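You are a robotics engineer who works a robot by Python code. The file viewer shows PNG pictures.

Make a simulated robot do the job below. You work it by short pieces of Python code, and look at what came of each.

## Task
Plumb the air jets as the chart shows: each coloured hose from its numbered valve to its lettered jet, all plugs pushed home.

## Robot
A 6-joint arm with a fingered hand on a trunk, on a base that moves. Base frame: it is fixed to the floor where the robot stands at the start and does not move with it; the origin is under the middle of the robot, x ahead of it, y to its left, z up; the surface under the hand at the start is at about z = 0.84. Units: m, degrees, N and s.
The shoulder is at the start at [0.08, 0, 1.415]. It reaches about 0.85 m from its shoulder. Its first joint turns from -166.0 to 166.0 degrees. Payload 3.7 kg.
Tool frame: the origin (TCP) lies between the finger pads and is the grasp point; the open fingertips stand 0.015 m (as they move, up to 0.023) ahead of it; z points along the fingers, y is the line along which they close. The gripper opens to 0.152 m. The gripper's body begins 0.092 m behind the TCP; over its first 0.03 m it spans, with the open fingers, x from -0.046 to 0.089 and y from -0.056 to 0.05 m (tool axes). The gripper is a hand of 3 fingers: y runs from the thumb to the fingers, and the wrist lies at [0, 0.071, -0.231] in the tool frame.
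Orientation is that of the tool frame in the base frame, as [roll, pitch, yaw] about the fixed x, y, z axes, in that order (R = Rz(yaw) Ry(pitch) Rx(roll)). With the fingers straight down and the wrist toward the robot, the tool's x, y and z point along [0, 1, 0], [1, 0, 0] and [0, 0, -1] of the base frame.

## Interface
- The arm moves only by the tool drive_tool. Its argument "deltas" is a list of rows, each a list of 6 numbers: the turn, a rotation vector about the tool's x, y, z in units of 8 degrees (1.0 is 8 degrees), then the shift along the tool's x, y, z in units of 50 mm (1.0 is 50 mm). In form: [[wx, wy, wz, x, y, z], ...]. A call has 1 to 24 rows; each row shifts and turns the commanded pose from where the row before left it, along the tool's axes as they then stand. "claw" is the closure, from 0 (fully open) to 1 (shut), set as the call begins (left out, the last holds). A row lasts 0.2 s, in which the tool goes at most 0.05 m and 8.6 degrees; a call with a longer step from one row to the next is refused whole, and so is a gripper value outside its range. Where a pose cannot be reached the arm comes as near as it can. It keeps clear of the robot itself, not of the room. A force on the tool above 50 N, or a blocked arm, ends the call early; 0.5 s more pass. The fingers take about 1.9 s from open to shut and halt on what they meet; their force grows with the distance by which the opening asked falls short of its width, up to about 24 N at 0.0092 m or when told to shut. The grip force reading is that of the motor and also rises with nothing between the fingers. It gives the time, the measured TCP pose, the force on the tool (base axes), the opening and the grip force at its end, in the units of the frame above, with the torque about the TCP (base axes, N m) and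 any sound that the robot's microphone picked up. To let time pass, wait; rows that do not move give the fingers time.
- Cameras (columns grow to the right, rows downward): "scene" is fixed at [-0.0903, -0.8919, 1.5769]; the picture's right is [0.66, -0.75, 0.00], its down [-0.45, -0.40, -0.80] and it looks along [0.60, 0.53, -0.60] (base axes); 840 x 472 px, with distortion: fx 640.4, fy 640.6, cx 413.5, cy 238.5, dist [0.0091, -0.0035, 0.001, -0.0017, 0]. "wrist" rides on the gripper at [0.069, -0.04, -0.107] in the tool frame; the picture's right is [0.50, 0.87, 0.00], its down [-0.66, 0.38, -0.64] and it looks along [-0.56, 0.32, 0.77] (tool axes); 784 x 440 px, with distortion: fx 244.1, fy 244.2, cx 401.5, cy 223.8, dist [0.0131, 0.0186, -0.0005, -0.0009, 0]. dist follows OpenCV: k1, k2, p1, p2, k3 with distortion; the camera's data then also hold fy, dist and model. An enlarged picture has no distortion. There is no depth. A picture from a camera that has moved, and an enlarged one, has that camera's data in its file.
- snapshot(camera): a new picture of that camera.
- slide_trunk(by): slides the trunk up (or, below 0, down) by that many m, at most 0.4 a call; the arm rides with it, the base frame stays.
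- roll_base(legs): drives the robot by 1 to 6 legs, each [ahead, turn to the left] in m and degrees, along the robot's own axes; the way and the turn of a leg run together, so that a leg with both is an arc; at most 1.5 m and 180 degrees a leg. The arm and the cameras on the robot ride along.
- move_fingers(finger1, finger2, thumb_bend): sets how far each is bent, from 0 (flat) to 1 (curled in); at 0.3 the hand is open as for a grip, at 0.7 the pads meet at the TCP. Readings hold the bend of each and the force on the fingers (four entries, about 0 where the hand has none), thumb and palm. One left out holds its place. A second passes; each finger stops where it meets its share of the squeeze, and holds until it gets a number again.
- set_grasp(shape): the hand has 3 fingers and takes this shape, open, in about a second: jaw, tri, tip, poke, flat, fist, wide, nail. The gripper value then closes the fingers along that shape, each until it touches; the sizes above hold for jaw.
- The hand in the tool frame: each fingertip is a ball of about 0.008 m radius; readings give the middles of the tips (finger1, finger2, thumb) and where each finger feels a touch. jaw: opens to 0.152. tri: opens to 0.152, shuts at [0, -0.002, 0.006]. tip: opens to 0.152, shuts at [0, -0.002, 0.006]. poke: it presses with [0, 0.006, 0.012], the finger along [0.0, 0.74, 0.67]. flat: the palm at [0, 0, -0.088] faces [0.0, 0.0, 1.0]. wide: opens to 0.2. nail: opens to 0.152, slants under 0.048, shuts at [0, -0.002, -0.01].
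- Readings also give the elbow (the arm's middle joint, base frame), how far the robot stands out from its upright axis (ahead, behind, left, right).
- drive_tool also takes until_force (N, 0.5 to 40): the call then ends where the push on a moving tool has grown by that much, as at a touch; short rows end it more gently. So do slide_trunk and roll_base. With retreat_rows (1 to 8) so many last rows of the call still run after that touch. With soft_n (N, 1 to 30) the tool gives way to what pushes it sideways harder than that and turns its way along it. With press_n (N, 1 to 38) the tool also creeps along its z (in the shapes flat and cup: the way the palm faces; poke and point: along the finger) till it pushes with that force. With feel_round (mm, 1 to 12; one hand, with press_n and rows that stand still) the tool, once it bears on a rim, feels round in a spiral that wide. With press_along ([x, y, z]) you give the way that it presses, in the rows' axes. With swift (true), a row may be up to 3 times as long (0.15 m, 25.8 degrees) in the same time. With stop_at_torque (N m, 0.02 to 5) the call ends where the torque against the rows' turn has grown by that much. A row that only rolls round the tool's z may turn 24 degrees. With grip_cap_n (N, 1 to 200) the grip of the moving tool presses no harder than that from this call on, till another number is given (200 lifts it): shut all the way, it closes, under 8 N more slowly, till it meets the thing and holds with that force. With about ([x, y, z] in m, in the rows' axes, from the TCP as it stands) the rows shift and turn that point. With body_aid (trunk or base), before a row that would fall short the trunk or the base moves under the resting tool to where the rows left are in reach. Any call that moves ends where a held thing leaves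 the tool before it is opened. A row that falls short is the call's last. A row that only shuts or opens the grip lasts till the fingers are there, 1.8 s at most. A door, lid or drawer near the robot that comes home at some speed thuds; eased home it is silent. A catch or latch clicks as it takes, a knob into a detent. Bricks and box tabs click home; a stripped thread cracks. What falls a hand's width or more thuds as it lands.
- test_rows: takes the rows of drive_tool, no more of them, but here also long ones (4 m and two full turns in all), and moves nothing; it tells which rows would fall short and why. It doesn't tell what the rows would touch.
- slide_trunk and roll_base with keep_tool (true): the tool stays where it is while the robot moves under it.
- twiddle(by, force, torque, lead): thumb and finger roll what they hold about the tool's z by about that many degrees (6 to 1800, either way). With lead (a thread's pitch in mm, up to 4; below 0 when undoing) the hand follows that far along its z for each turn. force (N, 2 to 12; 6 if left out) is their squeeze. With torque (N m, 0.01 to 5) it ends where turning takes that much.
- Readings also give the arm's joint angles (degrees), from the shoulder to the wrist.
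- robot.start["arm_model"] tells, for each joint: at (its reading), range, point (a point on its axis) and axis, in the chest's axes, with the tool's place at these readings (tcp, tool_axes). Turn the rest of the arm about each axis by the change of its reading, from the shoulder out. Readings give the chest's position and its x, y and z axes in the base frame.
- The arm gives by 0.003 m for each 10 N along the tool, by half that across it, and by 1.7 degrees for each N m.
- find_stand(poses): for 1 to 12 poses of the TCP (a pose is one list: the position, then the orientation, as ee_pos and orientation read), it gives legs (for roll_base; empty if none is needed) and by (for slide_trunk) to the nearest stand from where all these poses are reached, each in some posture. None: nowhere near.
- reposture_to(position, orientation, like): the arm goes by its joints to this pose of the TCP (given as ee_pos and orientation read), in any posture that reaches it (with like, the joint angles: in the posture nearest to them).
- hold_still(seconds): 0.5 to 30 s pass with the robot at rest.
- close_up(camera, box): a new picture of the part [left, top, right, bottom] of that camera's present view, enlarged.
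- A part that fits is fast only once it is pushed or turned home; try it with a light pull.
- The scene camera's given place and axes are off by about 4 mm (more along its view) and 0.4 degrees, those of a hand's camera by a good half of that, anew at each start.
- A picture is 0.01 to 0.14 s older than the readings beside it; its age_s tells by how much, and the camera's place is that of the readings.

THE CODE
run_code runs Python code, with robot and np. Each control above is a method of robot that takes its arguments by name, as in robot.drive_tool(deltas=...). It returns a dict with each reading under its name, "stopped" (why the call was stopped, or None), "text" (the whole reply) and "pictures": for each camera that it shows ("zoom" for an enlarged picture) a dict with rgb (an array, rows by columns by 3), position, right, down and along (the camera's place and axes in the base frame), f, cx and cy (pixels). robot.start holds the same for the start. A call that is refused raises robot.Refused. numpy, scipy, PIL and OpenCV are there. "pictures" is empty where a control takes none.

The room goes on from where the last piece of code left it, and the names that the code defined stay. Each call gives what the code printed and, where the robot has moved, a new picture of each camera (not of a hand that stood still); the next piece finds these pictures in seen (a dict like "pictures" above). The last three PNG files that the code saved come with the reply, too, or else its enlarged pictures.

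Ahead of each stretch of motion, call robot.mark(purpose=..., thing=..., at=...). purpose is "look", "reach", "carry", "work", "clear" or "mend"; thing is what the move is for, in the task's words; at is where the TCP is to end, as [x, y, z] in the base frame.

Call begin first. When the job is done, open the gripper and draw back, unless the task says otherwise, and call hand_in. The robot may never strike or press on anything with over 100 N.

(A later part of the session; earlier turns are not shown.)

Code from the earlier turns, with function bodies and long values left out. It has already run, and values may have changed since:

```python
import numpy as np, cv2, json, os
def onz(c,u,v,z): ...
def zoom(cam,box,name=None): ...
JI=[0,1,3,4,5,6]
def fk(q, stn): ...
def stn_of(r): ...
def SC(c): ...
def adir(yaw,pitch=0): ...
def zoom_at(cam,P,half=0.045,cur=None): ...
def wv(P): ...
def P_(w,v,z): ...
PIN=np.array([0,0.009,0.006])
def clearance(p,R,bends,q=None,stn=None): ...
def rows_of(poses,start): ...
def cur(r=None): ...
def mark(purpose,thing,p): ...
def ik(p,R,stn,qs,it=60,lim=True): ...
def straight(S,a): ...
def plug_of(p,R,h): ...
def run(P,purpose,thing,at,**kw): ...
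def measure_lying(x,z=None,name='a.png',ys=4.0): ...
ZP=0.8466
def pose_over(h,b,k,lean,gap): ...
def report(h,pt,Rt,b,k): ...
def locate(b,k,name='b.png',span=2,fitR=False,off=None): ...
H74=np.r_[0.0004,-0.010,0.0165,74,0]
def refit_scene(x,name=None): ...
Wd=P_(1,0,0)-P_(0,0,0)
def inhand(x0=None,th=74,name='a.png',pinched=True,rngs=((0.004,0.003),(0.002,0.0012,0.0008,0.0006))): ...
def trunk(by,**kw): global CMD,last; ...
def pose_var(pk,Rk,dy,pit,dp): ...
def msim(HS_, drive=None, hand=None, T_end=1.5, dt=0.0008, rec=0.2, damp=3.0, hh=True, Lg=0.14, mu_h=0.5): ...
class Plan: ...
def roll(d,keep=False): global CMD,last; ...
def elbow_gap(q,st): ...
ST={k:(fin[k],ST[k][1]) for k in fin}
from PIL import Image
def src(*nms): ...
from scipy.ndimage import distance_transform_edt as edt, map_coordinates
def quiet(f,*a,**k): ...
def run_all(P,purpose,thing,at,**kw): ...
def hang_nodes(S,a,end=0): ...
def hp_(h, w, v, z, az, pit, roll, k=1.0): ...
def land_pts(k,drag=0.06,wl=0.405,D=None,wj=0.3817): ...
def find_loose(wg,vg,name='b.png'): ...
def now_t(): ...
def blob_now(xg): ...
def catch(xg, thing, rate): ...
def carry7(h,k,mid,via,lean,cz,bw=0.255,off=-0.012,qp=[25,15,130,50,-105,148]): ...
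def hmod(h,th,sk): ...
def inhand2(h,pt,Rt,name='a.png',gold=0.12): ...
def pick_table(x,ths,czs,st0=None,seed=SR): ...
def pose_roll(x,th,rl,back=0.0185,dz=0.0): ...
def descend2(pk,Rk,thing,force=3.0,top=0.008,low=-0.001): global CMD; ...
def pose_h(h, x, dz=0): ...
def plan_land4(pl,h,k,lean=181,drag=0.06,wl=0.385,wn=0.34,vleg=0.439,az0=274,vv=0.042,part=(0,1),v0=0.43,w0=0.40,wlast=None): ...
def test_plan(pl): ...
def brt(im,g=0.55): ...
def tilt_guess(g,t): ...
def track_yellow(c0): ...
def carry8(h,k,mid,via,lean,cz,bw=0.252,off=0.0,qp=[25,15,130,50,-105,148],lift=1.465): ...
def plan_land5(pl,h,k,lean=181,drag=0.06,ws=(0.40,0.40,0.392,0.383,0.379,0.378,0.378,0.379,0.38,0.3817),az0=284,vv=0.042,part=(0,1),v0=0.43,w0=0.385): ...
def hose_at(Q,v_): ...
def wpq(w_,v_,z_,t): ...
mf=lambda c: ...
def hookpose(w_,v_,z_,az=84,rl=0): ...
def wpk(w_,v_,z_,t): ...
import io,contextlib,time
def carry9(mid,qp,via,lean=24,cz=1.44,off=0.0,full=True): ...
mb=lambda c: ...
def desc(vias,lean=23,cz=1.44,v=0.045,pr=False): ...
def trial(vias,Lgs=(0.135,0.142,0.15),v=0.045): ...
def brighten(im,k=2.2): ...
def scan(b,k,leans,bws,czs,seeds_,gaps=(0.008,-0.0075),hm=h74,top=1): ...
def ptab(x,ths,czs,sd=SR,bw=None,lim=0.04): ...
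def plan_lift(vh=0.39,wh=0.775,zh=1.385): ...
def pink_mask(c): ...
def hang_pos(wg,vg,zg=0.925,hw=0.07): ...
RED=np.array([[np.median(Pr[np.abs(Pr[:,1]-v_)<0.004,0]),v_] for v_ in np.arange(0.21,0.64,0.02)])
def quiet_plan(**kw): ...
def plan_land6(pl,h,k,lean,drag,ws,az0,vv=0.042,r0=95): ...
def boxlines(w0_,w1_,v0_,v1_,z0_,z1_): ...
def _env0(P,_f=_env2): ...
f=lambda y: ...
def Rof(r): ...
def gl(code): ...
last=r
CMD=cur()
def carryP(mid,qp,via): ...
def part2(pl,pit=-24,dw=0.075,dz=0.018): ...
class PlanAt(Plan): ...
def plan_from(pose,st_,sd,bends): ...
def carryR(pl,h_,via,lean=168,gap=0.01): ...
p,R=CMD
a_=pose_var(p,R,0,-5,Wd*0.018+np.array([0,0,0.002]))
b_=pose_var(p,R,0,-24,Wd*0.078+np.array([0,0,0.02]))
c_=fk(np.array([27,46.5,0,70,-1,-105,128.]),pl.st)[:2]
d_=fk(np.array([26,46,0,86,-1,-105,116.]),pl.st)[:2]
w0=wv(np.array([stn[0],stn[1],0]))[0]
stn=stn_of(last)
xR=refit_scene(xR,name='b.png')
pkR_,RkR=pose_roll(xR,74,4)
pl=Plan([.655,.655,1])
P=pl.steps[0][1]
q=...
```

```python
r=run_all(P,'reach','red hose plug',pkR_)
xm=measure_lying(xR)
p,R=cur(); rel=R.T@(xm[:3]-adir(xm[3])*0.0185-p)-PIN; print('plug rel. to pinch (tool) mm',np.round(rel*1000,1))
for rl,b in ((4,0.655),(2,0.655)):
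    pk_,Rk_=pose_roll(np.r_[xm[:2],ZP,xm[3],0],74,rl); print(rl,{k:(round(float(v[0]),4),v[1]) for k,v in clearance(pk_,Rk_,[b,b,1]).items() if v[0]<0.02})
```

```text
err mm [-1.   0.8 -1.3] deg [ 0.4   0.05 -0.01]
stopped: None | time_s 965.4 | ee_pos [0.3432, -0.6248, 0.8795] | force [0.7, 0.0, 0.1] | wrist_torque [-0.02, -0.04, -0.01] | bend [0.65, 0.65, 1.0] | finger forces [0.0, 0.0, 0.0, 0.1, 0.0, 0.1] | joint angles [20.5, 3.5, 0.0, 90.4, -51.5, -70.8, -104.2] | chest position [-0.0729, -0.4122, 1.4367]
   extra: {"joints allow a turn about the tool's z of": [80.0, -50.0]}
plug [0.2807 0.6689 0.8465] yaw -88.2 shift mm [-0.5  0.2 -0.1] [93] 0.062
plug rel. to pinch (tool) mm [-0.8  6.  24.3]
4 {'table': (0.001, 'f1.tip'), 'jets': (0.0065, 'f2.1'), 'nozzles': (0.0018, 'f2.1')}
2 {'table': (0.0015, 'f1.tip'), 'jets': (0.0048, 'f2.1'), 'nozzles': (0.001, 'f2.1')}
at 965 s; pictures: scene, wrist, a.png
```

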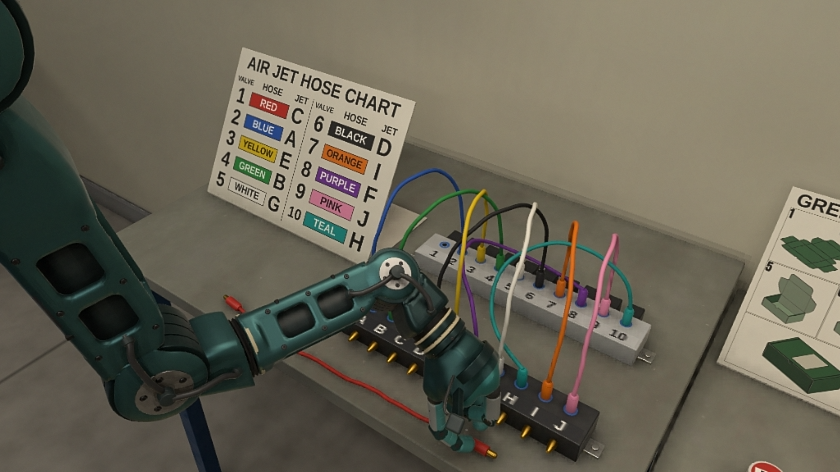

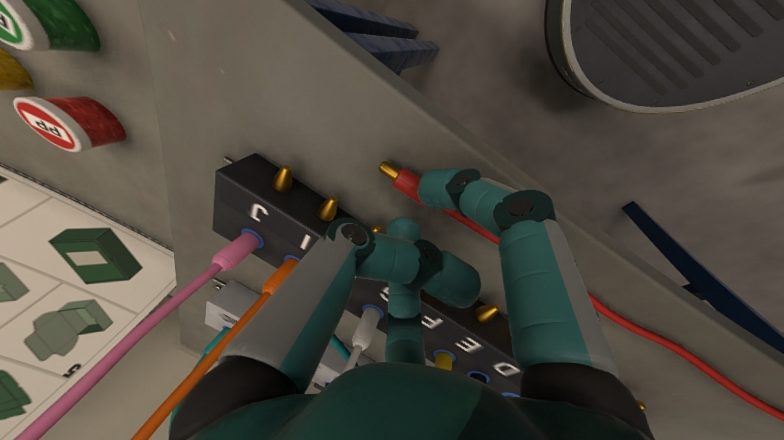

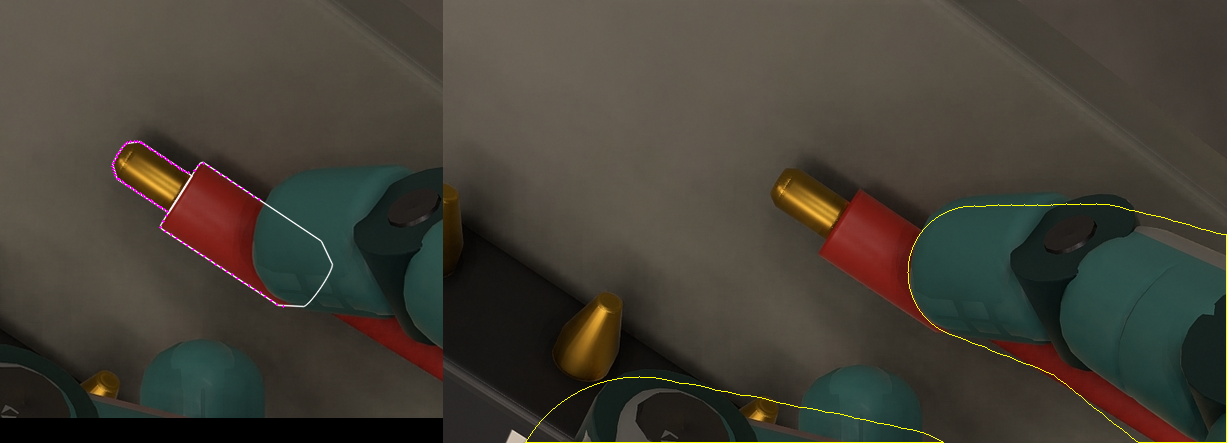

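```python
pk_,Rk_=pose_roll(xm,74,3,back=0.0185); pk_=pk_-Wd*0.0006
descend2(pk_,Rk_,'red hose plug',force=2.5,top=0.008,low=-0.001)
h=inhand(H74)
```

```text
err mm [0.6 0.1 1.9] deg [ 0.38  0.15 -0.33]
stopped: stopped in row 11: the force on the tool changed by as much as was asked; the commanded pose now lies on the row's line, as far along as the tool got | time_s 968.1 | ee_pos [0.3469, -0.626, 0.8589] | force [-0.8, -0.6, 2.3] | wrist_torque [0.02, 0.04, 0.01] | bend [0.65, 0.65, 1.0] | finger forces [2.7, 0.0, 0.0, 0.1, 0.0, 0.0] | joint angles [20.4, 4.8, 0.0, 84.6, -53.1, -68.6, -101.0] | chest position [-0.0732, -0.412, 1.4367]
   extra: {'touch': [[0.0101, 0.0119, 0.0162], None, None], "joints allow a turn about the tool's z of": [100.0, -50.0], 'stopped in row 11': "the force on the tool changed by as much as was asked; the commanded pose now lies on the row's line, as far along as the tool got"}
  above pick height mm 2.2
  err mm [ 0.3 -0.2 -1. ] deg [0. 0. 0.]
stopped: None | time_s 968.8 | ee_pos [0.3472, -0.6262, 0.8586] | force [0.9, 0.1, 2.4] | wrist_torque [0.03, 0.01, 0.0] | bend [0.64, 0.65, 1.0] | finger forces [2.4, 0.0, 0.0, 0.0, 0.0, 0.1] | joint angles [20.4, 4.8, 0.0, 84.5, -53.1, -68.6, -101.0] | chest position [-0.073, -0.4121, 1.4367]
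   extra: {'touch': [[0.013, 0.0124, 0.0147], None, None], "joints allow a turn about the tool's z of": [100.0, -50.0]}
  err mm [-1.4  0.4 -0.7] deg [0.1  0.01 0.11]
stopped: None | time_s 969.5 | ee_pos [0.3455, -0.6256, 0.8596] | force [-0.9, 0.2, 1.2] | wrist_torque [0.01, 0.06, -0.02] | bend [0.66, 0.65, 1.0] | finger forces [0.9, 0.0, 0.0, 0.0, 0.1, 0.0] | joint angles [20.3, 4.9, 0.0, 84.6, -53.0, -68.9, -101.2] | chest position [-0.073, -0.4123, 1.4366]
   extra: {'touch': [[0.0099, 0.0107, 0.0159], None, None], "joints allow a turn about the tool's z of": [100.0, -50.0]}
  err mm [-1.4  0.3 -1.7] deg [ 0.01 -0.1   0.1 ]
stopped: None | time_s 970.1 | ee_pos [0.3455, -0.6257, 0.8593] | force [1.3, 0.4, 0.3] | wrist_torque [0.01, -0.02, -0.03] | bend [0.65, 0.65, 1.0] | finger forces [0.0, 0.0, 0.0, 0.1, 0.0, 0.0] | joint angles [20.3, 4.8, 0.0, 84.6, -53.1, -68.7, -101.0] | chest position [-0.0728, -0.4123, 1.4367]
   extra: {"joints allow a turn about the tool's z of": [100.0, -50.0]}
stopped: None | time_s 971.2 | ee_pos [0.3456, -0.6256, 0.8593] | force [-0.4, 0.5, -0.6] | bend [0.69, 0.69, 1.0] | finger forces [10.9, 10.2, 0.0, 0.0, 0.0, 0.0] | fingertips [[0.0116, 0.0059, 0.004], [-0.0098, 0.0059, 0.0042], [-0.0009, 0.0295, -0.0399]]
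   extra: {'mean force': [-0.2, -0.3, 0.18], 'touch': [[0.0056, 0.0081, 0.0103], [-0.005, 0.0075, 0.0082], None]}
in hand: shoulder [ 0.0007 -0.01    0.0155] theta 74.3 skew 0.2 pinch back 0.0209 x 0.0006 out 0.0041 [89] med 0.060 tipmid 0.0009
at 971 s; pictures: scene, wrist, a.png
```

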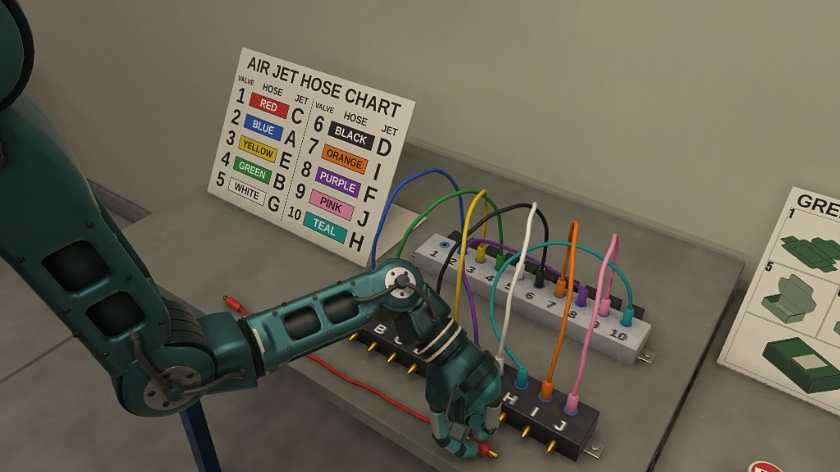

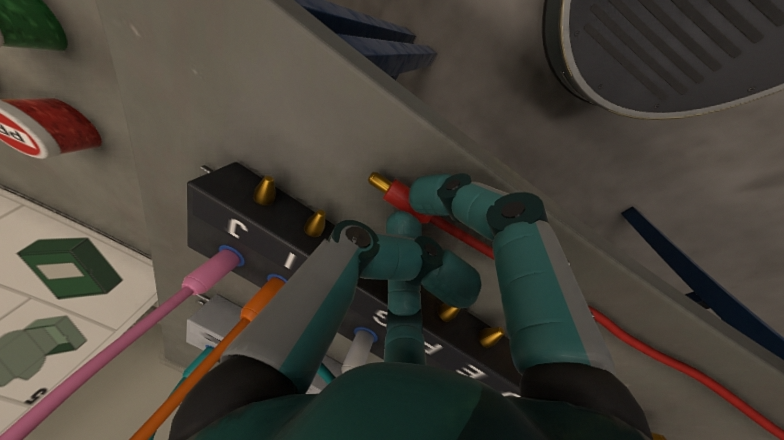

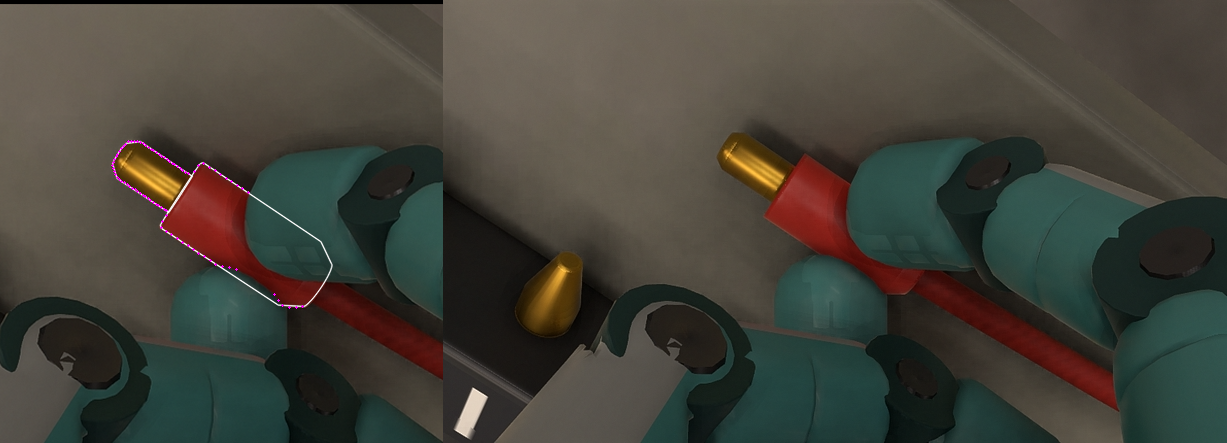

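```python
stn=stn_of(last); S1,a1=plug_of(*CMD,h); print(S1,a1,np.round(land_pts(2,0.05,0.365),3))
pl=Plan([.69,.69,1])
LP=[(S1[0]-0.001,S1[1]+0.001,0.875,271,0,5,0.6),(0.281,0.65,0.95,271,-3,18,1),(0.29,0.59,1.08,271,-8,42,1),(0.31,0.48,1.2,271,-13,65,1),(0.335,0.34,1.29,271,-16,82,0.9),(0.357,0.2,1.34,271,-18,90,0.7),(0.365,0.115,1.343,271,-18,90,0.45)]
pl.arm([hp_(h,*l[:6],k=l[6]) for l in LP],v=0.045,w=8,sm=1.0); print(pl.ok,'elbow %.3f'%min(elbow_gap(f_[3],f_[4]) for f_ in pl.fr))
Qr=straight(S1,a1); Qr[3:-3,0]=np.interp(Qr[3:-3,1],RED[:,1],RED[:,0]); Qr[-3:,0]=0.281
f1=pl.sim({'red':(Qr,(0,0))},'red',0,h); print(np.round(f1['red'][-1],3)); P=pl.steps[0][1]; print(len(P))
```

```text
[0.2799 0.6716 0.847 ] [ 0.0229  0.9997 -0.0018] [[  0.365   0.113   1.345 270.    -18.   ]
 [  0.365   0.133   1.31  270.    -14.   ]
 [  0.365   0.193   1.285 270.    -10.   ]
 [  0.367   0.254   1.25  270.     -2.   ]
 [  0.369   0.303   1.2   270.     13.   ]
 [  0.372   0.358   1.15  270.     30.   ]
 [  0.374   0.396   1.1   270.     46.   ]
 [  0.377   0.423   1.05  270.     61.   ]
 [  0.379   0.444   1.    270.     74.   ]
 [  0.382   0.46    0.95  270.     85.   ]]
rows 25 ikerr 0.0000 margin -0 (9, [-25, -14, 147, -81, -88, -75]) max dq 10 end [-68, 35, 89, -120, -105, -53] {'table': (0.0216, 'f1.tip', 0), 'jets': (0.0192, 'f2.1', 0), 'nozzles': (0.0179, 'f2.1', 0)}
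False elbow 0.079
  touches: {} T 5.5 max moment 0.0638
[0.363 0.001 0.881]
25
at 971 s; pictures: a.png
```

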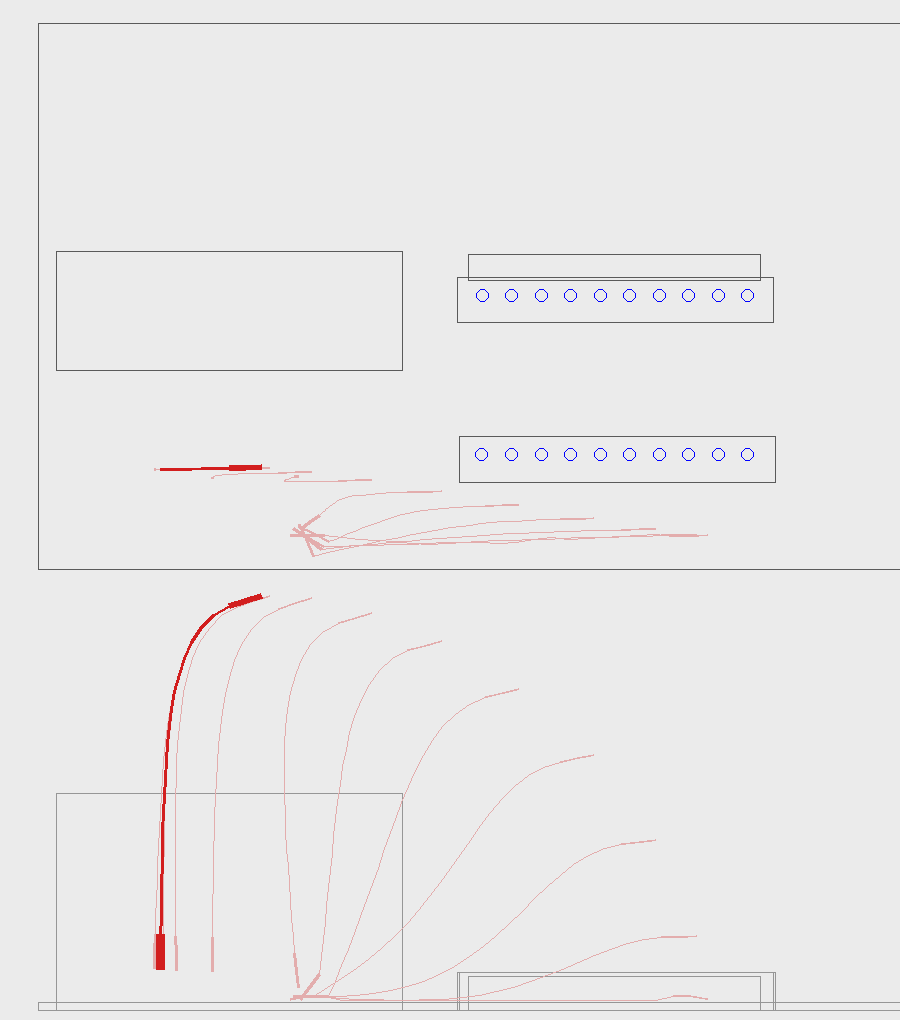

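```python
pl=Plan([.69,.69,1])
LP=[(S1[0]-0.001,S1[1]+0.001,0.875,271,0,5,0.6),(0.281,0.665,0.95,271,-3,18,1),(0.30,0.63,1.09,271,-8,42,1),(0.35,0.545,1.205,270,-13,66,1),(0.385,0.39,1.295,270,-16,86,0.9),(0.378,0.22,1.34,270,-18,90,0.7),(0.365,0.115,1.343,271,-18,90,0.45)]
pl.arm([hp_(h,*l[:6],k=l[6]) for l in LP],v=0.047,w=8,sm=1.0,show=0.04); print(pl.ok,'elbow %.3f'%min(elbow_gap(f_[3],f_[4]) for f_ in pl.fr))
f1=pl.sim({'red':(Qr,(0,0))},'red',0,h); print(np.round(f1['red'][-1],3)); P=pl.steps[0][1]; print(len(P))
```

```text
rows 26 ikerr 0.0000 margin 2 (9, [-8, -9, 145, -70, -76, -77]) max dq 10 end [-68, 35, 89, -120, -105, -53] {'table': (0.0223, 'f1.tip', 0), 'jets': (0.0196, 'f2.1', 0), 'nozzles': (0.0186, 'f2.tip', 0)}
True elbow 0.108
  touches: {} T 5.7 max moment 0.0638
[0.363 0.001 0.881]
26
at 971 s; pictures: a.png
```

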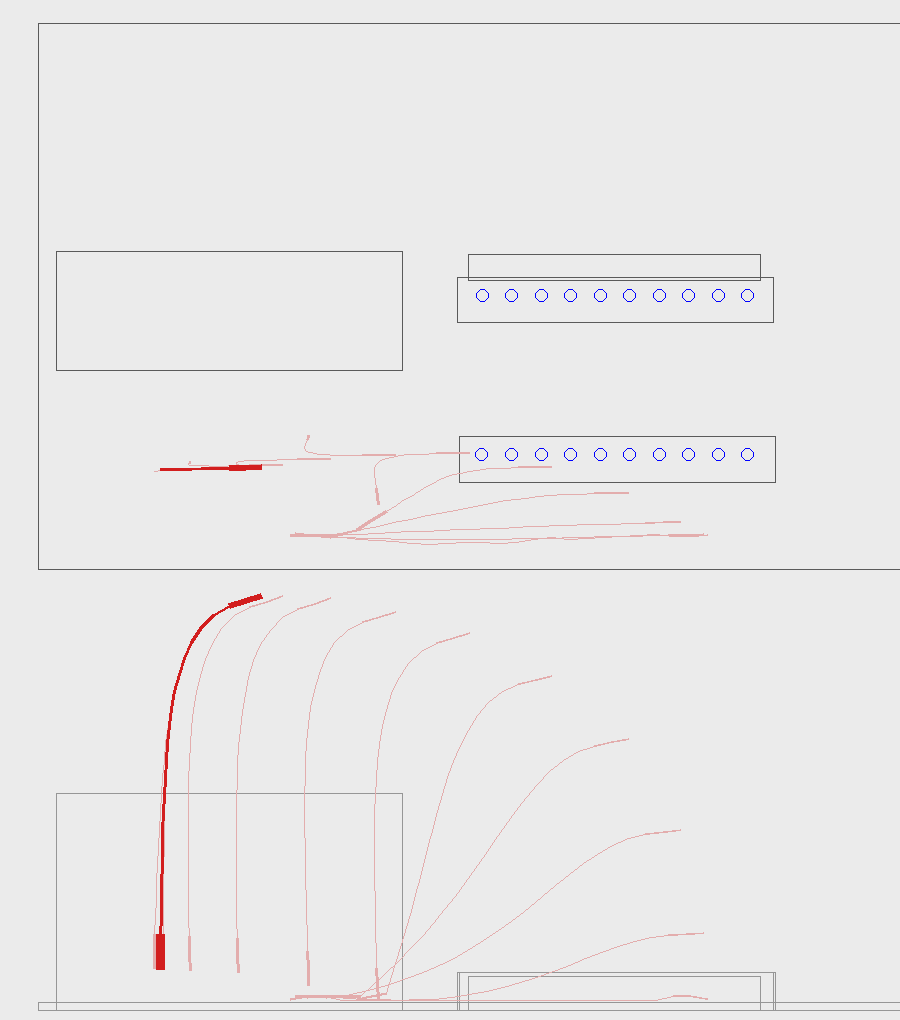

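```python
tgtC=pose_over(h,0,2,181,0.011)[0]
r=run_all(P,'carry','red hose to jet C',tgtC)
time.sleep(3.6)
def red_mask(c):
    hsv=cv2.cvtColor(c['rgb'],cv2.COLOR_RGB2HSV); return ((hsv[...,0]<6)|(hsv[...,0]>175))&(hsv[...,1]>150)&(hsv[...,2]>35)
zs_=zoom_at('scene',P_(0.365,0.0,0.905),0.09); Image.fromarray(zs_['rgb']).save('b.png')
h=inhand(h); print(plug_of(*cur(),h))
```

```text
err mm [-1.5  4.2 -3. ] deg [-0.19 -0.06  0.3 ]
stopped: None | time_s 977.5 | ee_pos [0.3596, -0.0609, 1.3364] | force [-0.4, -0.1, 0.1] | wrist_torque [-0.03, 0.01, 0.03] | bend [0.69, 0.7, 1.0] | finger forces [12.4, 11.6, 0.0, 0.1, 0.0, 0.0] | joint angles [-68.9, 35.6, 0.0, 88.0, -120.2, -105.2, -52.2] | chest position [-0.0727, -0.412, 1.4366]
   extra: {'touch': [[0.0064, 0.0083, 0.0094], [-0.0039, 0.007, 0.0086], None], "joints allow a turn about the tool's z of": [30.0, -110.0]}
in hand: shoulder [-0.0004 -0.0099  0.0162] theta 73.9 skew -2.6 pinch back 0.0210 x 0.0006 out 0.0046 [89] med 0.050 tipmid 0.0007
(array([0.3647, 0.1103, 1.3411]), array([0.0277, 0.9344, 0.3553]))
at 981 s; pictures: scene, wrist, b.png, a.png
```

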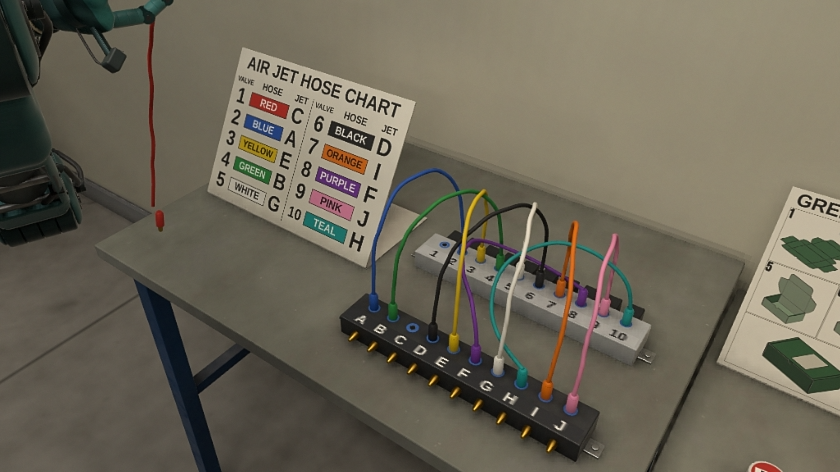

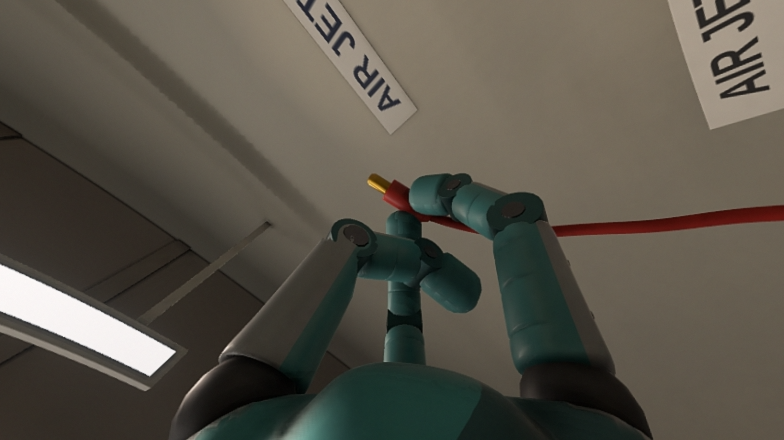

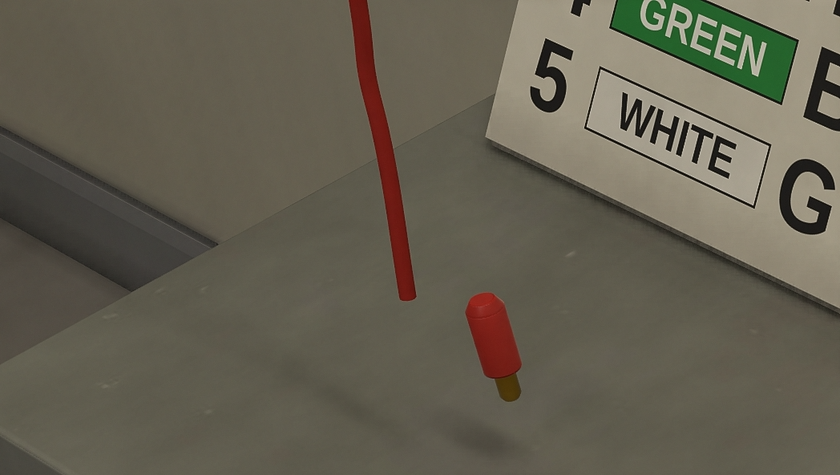

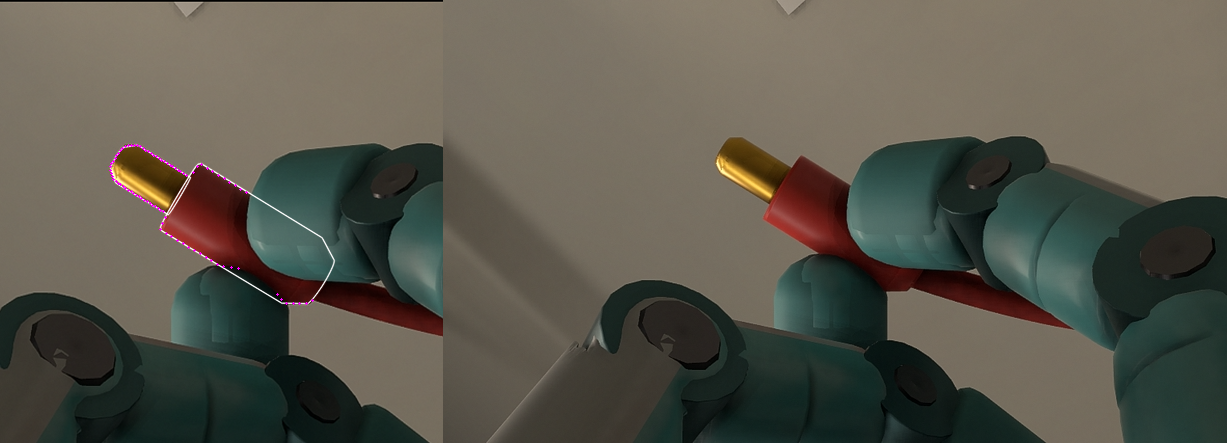

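```python
ims=[]
for i in range(3):
    z=zoom('scene',(110,160,230,260)); ims.append(cv2.resize(z['rgb'],(480,400))); time.sleep(0.3)
Image.fromarray(np.hstack(ims)).save('a.png')
r=robot.snapshot(camera='scene'); print(r['text'][:300])
```

```text
taken
at 987 s; pictures: a.png
```

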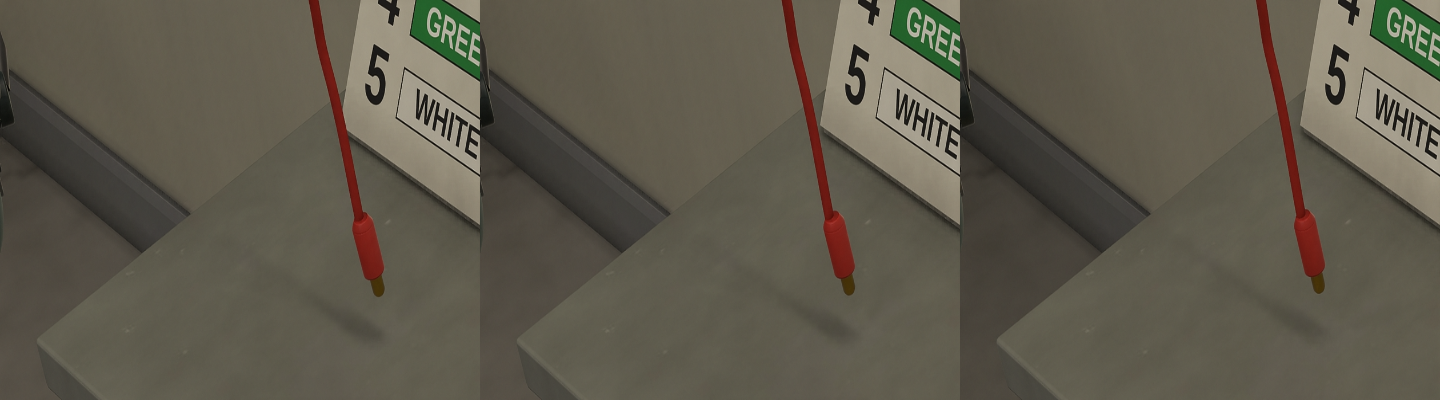

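```python
Sx,ax=plug_of(*cur(),h); fh,_=quiet(msim,{'red':(hang_nodes(Sx,ax),(0,0))},('red',0,[(0,Sx,ax),(1,Sx,ax)]),T_end=3)[0]; Qh=fh['red']; print(np.round(Qh[-3:],4))
zs_=SC(zoom('scene',(160,185,245,245))); m=red_mask(zs_); m[:int(0.35*m.shape[0])]=False; d=edt(m); m=d>0.85*d.max(); yy,xx=np.nonzero(m)
print([np.round(wv(onz(zs_,xx.mean(),yy.mean(),z_)),4) for z_ in (Qh[-1,2]+0.027-0.006,Qh[-1,2]+0.027,Qh[-1,2]+0.027+0.006)])
Image.fromarray(zs_['rgb']).save('b.png')
```

```text
[[0.3614 0.0001 0.9184]
 [0.3614 0.0001 0.8964]
 [0.3614 0.0001 0.8754]]
[array([0.3594, 0.007 , 0.8964]), array([0.3547, 0.0148, 0.9024]), array([0.3499, 0.0225, 0.9084])]
at 991 s; pictures: b.png
```

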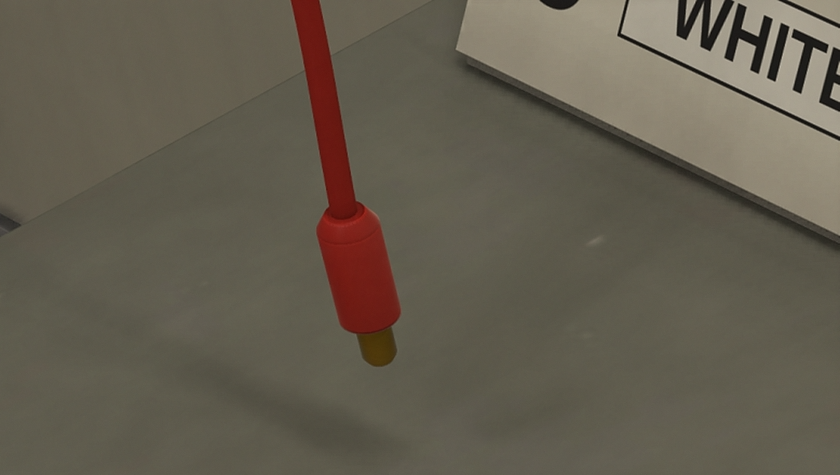

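```python
for i in range(5):
    zs_=SC(zoom('scene',(150,185,256,245))); m=red_mask(zs_); m[:int(0.35*m.shape[0])]=False; d=edt(m); m=d>0.85*d.max(); yy,xx=np.nonzero(m)
    print(np.round(wv(onz(zs_,xx.mean(),yy.mean(),0.9)),4)); time.sleep(0.15)
def plan_land7(pl,h,k,lean,drag,ws,az0,vv=0.042):
    ph,Rh=pose_over(h,0,k,lean,0.011); L_=[list(l) for l in land_pts(k,drag,0.4)]; rl=[90,93,95,95,95,93,91,90,90,270-lean]; fa=[1,1,0.8,0.55,0.35,0.2,0.08,0,0,0]
    for i,l in enumerate(L_): l[3]=270+(az0-270)*fa[i]; l[0]=ws[i]
    pl.arm([hp_(h,*L_[i],rl[i],k=(0.5 if i==1 else 0.8 if i==2 else 1.0)) for i in range(1,len(L_))]+[(ph,Rh,0.5)],v=vv,w=8); return pl
pl=Plan([.69,.69,1]); plan_land7(pl,h,2,181,0.05,(0.365,0.372,0.374,0.372,0.368,0.36,0.35,0.345,0.346,0.367),270)
print(pl.ok,'elbow %.3f'%min(elbow_gap(f_[3],f_[4]) for f_ in pl.fr)); P=pl.steps[0][1]
fin=pl.sim({'red':(Qh,(0,0)),'blue':ST['blue'],'green':ST['green'],'black':ST['black']},'red',0,h,Lg=0.15); print(np.round(fin['red'][-3:],3),len(P))
```

```text
[0.3558 0.0107 0.9   ]
[0.3559 0.0105 0.9   ]
[0.3558 0.0106 0.9   ]
[0.3557 0.0108 0.9   ]
[0.3558 0.0107 0.9   ]
rows 21 ikerr 0.0000 margin 5 (8, [-52, 4, 120, -88, -110, -18]) max dq 12 end [20, -13, 100, 17, -57, -26] {'jets': (0.0162, 'f3.0', 20), 'plugD': (0.0153, 'f2.tip', 20), 'plugB': (0.0171, 'f1.tip', 20), 'h_black': (0.0074, 'f2.1', 20), 'h_green': (0.01, 'f1.1', 20)}
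True elbow 0.047
  touches: {'red/green': (3.9, 6.2)} T 4.7 max moment 0.0680
[[0.369 0.111 0.846]
 [0.369 0.089 0.846]
 [0.37  0.068 0.846]] 21
at 995 s; pictures: a.png
```

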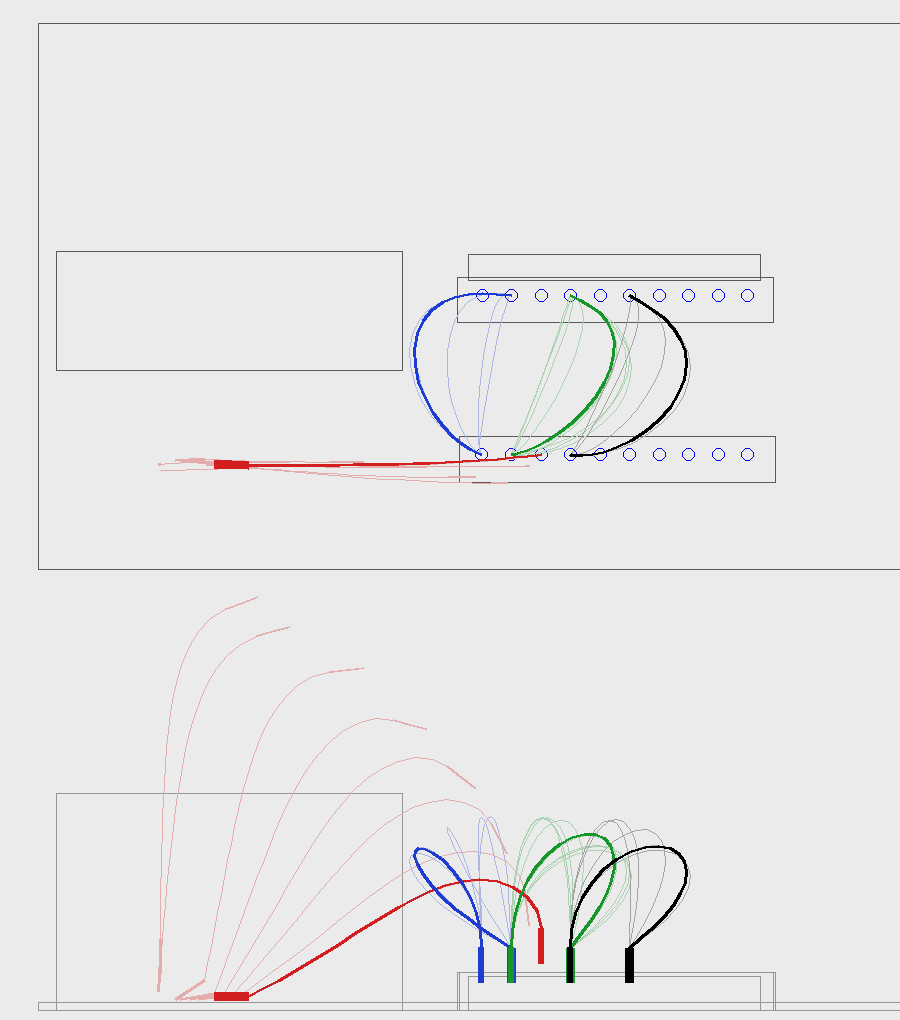

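```python
print(pl.ok, len(pl.steps), len(P))
print(h)
print(cur() if callable(cur) else cur)
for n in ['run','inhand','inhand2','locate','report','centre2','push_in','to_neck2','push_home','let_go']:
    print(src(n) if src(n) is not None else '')
```

```text
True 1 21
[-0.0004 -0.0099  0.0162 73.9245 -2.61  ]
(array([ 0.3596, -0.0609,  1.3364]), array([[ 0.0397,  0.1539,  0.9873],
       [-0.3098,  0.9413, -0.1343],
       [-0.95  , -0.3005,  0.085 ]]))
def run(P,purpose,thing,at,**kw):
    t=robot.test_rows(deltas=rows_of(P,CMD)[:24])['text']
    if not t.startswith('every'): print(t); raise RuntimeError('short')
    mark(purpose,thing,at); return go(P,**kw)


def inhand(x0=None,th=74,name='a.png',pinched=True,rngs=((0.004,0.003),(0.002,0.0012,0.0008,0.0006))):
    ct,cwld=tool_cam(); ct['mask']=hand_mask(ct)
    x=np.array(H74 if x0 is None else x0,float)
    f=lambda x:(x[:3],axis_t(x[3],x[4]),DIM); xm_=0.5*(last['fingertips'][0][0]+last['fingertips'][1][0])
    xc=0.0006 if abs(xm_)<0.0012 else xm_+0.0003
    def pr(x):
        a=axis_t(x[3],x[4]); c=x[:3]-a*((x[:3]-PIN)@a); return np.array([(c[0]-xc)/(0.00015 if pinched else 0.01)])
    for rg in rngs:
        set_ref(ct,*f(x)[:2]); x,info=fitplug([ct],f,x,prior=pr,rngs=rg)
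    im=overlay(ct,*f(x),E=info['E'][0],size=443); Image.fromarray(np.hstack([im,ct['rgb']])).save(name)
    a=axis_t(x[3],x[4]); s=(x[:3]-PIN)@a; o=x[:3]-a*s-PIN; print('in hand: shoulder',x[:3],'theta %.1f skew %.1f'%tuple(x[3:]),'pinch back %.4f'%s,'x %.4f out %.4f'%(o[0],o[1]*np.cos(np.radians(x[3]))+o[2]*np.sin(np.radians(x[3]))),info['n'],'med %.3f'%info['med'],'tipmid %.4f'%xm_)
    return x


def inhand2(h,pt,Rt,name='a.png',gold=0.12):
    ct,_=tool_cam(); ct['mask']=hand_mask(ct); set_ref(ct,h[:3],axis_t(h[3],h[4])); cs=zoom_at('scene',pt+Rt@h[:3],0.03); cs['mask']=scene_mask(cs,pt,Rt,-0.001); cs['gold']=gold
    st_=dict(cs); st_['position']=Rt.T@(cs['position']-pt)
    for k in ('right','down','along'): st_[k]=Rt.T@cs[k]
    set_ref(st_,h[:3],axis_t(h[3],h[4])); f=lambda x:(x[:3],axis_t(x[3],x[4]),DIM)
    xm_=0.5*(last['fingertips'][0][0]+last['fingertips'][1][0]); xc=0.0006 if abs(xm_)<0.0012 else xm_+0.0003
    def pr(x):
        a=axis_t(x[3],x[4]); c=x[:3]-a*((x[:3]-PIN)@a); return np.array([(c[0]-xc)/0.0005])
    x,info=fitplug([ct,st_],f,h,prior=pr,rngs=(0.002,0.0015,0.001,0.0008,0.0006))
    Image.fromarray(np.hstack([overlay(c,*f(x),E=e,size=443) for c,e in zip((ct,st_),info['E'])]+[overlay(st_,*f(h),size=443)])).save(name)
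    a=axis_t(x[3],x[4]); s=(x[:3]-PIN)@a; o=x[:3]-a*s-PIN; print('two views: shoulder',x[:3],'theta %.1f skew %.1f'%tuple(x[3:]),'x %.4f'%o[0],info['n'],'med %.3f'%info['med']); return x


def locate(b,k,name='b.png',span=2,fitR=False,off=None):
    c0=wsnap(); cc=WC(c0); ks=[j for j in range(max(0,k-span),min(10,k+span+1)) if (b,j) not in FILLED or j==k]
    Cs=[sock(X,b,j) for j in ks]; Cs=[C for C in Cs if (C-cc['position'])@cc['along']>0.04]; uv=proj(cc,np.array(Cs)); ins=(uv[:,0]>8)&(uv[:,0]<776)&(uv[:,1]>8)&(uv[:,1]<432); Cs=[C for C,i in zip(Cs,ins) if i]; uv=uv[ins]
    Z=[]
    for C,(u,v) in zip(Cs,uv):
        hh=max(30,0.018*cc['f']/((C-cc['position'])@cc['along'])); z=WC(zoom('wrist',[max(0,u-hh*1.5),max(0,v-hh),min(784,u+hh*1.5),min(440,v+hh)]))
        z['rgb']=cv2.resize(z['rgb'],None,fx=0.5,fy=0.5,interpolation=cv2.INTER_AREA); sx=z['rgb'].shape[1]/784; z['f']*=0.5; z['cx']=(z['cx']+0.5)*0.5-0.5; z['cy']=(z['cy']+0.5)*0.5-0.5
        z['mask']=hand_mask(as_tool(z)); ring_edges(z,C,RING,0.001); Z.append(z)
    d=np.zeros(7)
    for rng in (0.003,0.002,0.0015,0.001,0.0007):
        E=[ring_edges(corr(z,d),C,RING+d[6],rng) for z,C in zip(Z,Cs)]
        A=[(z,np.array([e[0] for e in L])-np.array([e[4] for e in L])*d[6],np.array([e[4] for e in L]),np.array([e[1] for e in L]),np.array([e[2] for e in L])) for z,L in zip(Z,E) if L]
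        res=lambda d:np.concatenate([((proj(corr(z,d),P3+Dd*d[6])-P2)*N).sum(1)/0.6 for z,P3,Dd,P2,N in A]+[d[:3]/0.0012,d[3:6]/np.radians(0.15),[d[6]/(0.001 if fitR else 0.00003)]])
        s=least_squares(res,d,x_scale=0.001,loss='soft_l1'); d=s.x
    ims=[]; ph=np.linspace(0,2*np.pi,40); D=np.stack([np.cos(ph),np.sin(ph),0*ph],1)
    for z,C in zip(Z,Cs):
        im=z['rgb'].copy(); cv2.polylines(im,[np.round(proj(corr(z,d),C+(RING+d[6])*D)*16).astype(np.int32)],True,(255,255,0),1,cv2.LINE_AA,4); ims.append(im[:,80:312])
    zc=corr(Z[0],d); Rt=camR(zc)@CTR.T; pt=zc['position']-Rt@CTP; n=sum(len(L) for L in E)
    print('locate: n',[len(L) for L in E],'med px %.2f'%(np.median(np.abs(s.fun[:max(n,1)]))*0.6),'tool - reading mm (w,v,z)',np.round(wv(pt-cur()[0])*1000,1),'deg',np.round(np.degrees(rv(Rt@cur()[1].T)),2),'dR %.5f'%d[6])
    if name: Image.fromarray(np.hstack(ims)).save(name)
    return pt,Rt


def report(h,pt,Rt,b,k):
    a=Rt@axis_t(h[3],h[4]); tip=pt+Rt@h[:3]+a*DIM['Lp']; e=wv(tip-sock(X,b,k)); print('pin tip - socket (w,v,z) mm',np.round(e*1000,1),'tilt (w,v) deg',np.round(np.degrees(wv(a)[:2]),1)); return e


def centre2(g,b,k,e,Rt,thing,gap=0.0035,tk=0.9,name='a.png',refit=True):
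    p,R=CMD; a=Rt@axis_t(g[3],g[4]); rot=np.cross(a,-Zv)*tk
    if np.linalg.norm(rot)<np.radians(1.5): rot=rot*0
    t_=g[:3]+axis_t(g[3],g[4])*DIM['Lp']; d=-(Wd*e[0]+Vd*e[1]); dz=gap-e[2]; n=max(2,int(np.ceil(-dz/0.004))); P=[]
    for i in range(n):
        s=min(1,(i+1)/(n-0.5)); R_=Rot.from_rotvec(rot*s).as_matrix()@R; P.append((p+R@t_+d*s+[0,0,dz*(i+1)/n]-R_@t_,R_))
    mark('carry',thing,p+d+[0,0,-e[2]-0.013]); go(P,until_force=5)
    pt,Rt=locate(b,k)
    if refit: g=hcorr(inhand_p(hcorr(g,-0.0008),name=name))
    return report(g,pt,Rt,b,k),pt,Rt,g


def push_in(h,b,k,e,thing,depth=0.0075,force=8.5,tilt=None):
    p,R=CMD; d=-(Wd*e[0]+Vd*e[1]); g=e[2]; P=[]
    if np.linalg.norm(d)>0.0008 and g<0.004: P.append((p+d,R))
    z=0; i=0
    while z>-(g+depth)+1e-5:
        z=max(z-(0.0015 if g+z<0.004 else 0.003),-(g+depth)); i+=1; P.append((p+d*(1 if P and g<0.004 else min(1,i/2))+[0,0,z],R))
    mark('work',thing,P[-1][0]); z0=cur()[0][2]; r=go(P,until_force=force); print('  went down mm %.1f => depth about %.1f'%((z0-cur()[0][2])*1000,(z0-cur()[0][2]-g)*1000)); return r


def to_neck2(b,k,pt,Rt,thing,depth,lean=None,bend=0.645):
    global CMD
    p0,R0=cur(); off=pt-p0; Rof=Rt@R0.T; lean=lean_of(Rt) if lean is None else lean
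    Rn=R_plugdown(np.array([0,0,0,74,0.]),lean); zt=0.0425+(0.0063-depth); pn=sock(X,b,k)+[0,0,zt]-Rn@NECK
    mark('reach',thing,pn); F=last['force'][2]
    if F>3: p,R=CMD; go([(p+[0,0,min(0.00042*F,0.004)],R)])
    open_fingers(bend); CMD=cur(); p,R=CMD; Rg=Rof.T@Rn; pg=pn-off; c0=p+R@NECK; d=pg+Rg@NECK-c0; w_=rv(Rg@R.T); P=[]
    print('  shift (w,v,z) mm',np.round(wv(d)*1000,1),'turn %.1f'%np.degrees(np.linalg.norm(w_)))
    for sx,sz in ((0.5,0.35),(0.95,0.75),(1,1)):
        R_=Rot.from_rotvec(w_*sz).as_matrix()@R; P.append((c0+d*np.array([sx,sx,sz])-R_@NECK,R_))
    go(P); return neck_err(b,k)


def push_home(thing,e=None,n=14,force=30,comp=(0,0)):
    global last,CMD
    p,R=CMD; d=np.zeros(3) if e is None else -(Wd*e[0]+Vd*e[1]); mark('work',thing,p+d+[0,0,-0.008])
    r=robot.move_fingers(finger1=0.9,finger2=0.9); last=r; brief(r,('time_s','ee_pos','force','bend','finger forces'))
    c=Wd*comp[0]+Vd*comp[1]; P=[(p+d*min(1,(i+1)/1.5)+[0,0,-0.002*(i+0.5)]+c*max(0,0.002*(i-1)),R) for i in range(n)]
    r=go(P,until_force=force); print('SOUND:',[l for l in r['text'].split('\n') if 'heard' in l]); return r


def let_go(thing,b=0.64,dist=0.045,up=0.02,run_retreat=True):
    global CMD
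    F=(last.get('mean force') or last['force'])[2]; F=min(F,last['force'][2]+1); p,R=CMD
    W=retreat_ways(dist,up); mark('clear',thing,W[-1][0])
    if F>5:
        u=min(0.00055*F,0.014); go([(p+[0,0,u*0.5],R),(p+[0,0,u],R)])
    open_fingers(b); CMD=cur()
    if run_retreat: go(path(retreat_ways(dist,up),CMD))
at 995 s; pictures: none, as the robot has not moved
```

```python
thing='red hose plug to jet C'
r=run(P,'carry',thing,P[-1][0])
print(r['stopped'])
g=inhand(h)
pt,Rt=locate(0,2)
g2=inhand2(g,pt,Rt,gold=0.3,name='c.png')
e2=report(g2,pt,Rt,0,2)
```

```text
err mm [-0.1  1.5  1.6] deg [-0.21  0.    0.16]
stopped: None | time_s 1003.8 | ee_pos [0.4157, -0.4347, 0.9172] | force [0.1, 1.1, -0.3] | wrist_torque [-0.04, 0.02, 0.0] | bend [0.69, 0.69, 1.0] | finger forces [12.8, 12.2, 0.0, 0.0, 0.0, 0.1] | joint angles [19.1, -13.1, 0.0, 100.3, 16.3, -56.8, -25.8] | chest position [-0.0725, -0.4128, 1.4368]
   extra: {'touch': [[0.0064, 0.0091, 0.0098], [-0.0056, 0.008, 0.0094], None], "joints allow a turn about the tool's z of": [180.0, -140.0]}
None
in hand: shoulder [-0.0016 -0.0098  0.0171] theta 73.5 skew -6.1 pinch back 0.0212 x 0.0006 out 0.0053 [84] med 0.092 tipmid 0.0011
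locate: n [40] med px 0.08 tool - reading mm (w,v,z) [-0.1  0.2  0.7] deg [0.02 0.17 0.03] dR -0.00000
two views: shoulder [-0.0016 -0.0099  0.0168] theta 71.1 skew -7.1 x 0.0011 [87, 21] med 0.115
pin tip - socket (w,v,z) mm [ 1.1  0.9 13.1] tilt (w,v) deg [2.6 4.6]
at 1005 s; pictures: scene, wrist, a.png, b.png, c.png
```

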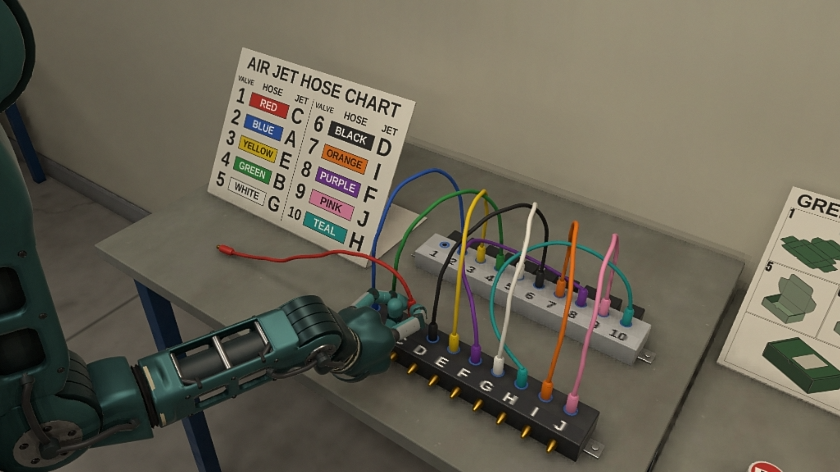

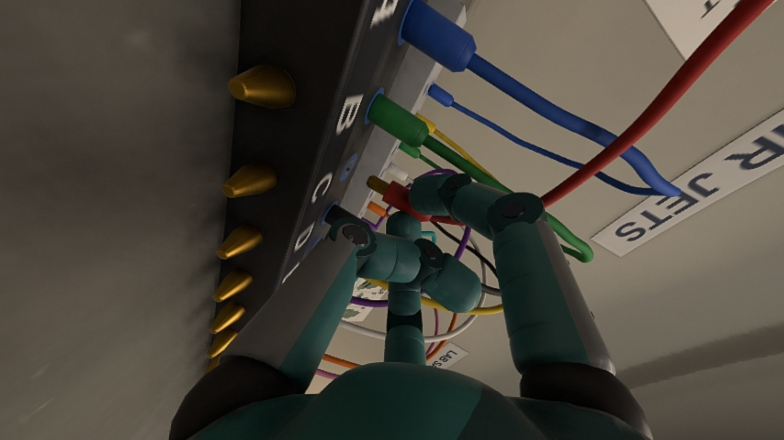

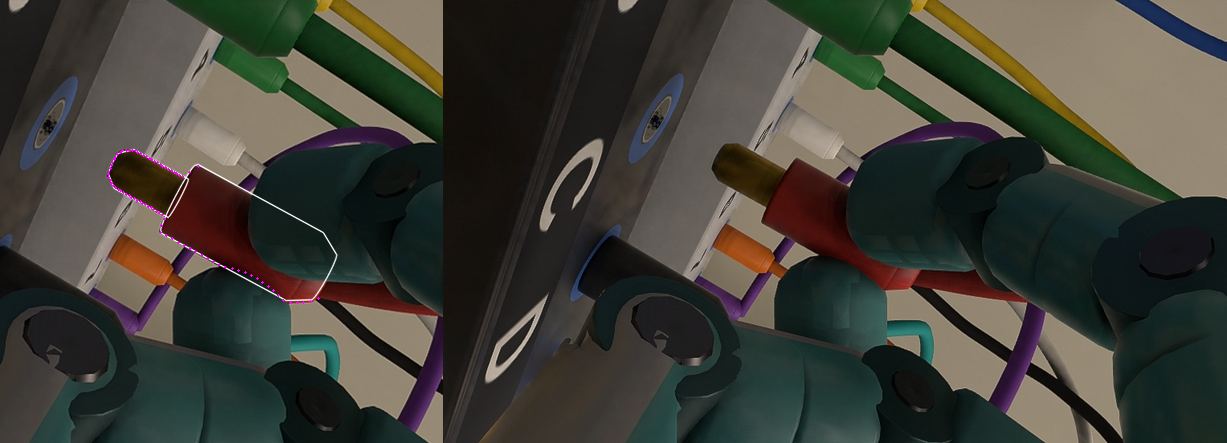

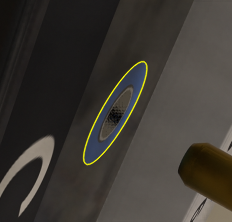

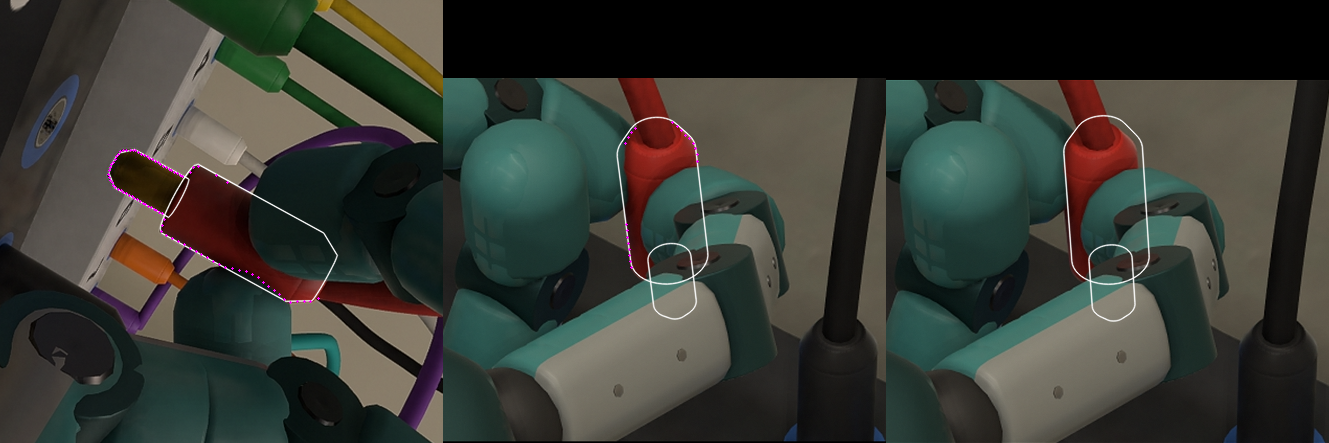

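```python
e1=report(g,pt,Rt,0,2); e2=report(g2,pt,Rt,0,2)
g3=inhand2(g2,pt,Rt,gold=0.12,name='c.png'); e3=report(g3,pt,Rt,0,2)
c=zoom_at('scene',pt+Rt@g[:3],0.035); Image.fromarray(brighten(c['rgb']) if 'brighten' in globals() else c['rgb']).save('b.png')
```

```text
pin tip - socket (w,v,z) mm [ 0.9  0.8 13.1] tilt (w,v) deg [0.2 3.6]
pin tip - socket (w,v,z) mm [ 1.1  0.9 13.1] tilt (w,v) deg [2.6 4.6]
two views: shoulder [-0.0016 -0.0099  0.0167] theta 70.9 skew -7.0 x 0.0010 [88, 21] med 0.119
pin tip - socket (w,v,z) mm [ 1.1  0.9 13.1] tilt (w,v) deg [2.8 4.5]
at 1009 s; pictures: c.png, b.png
```

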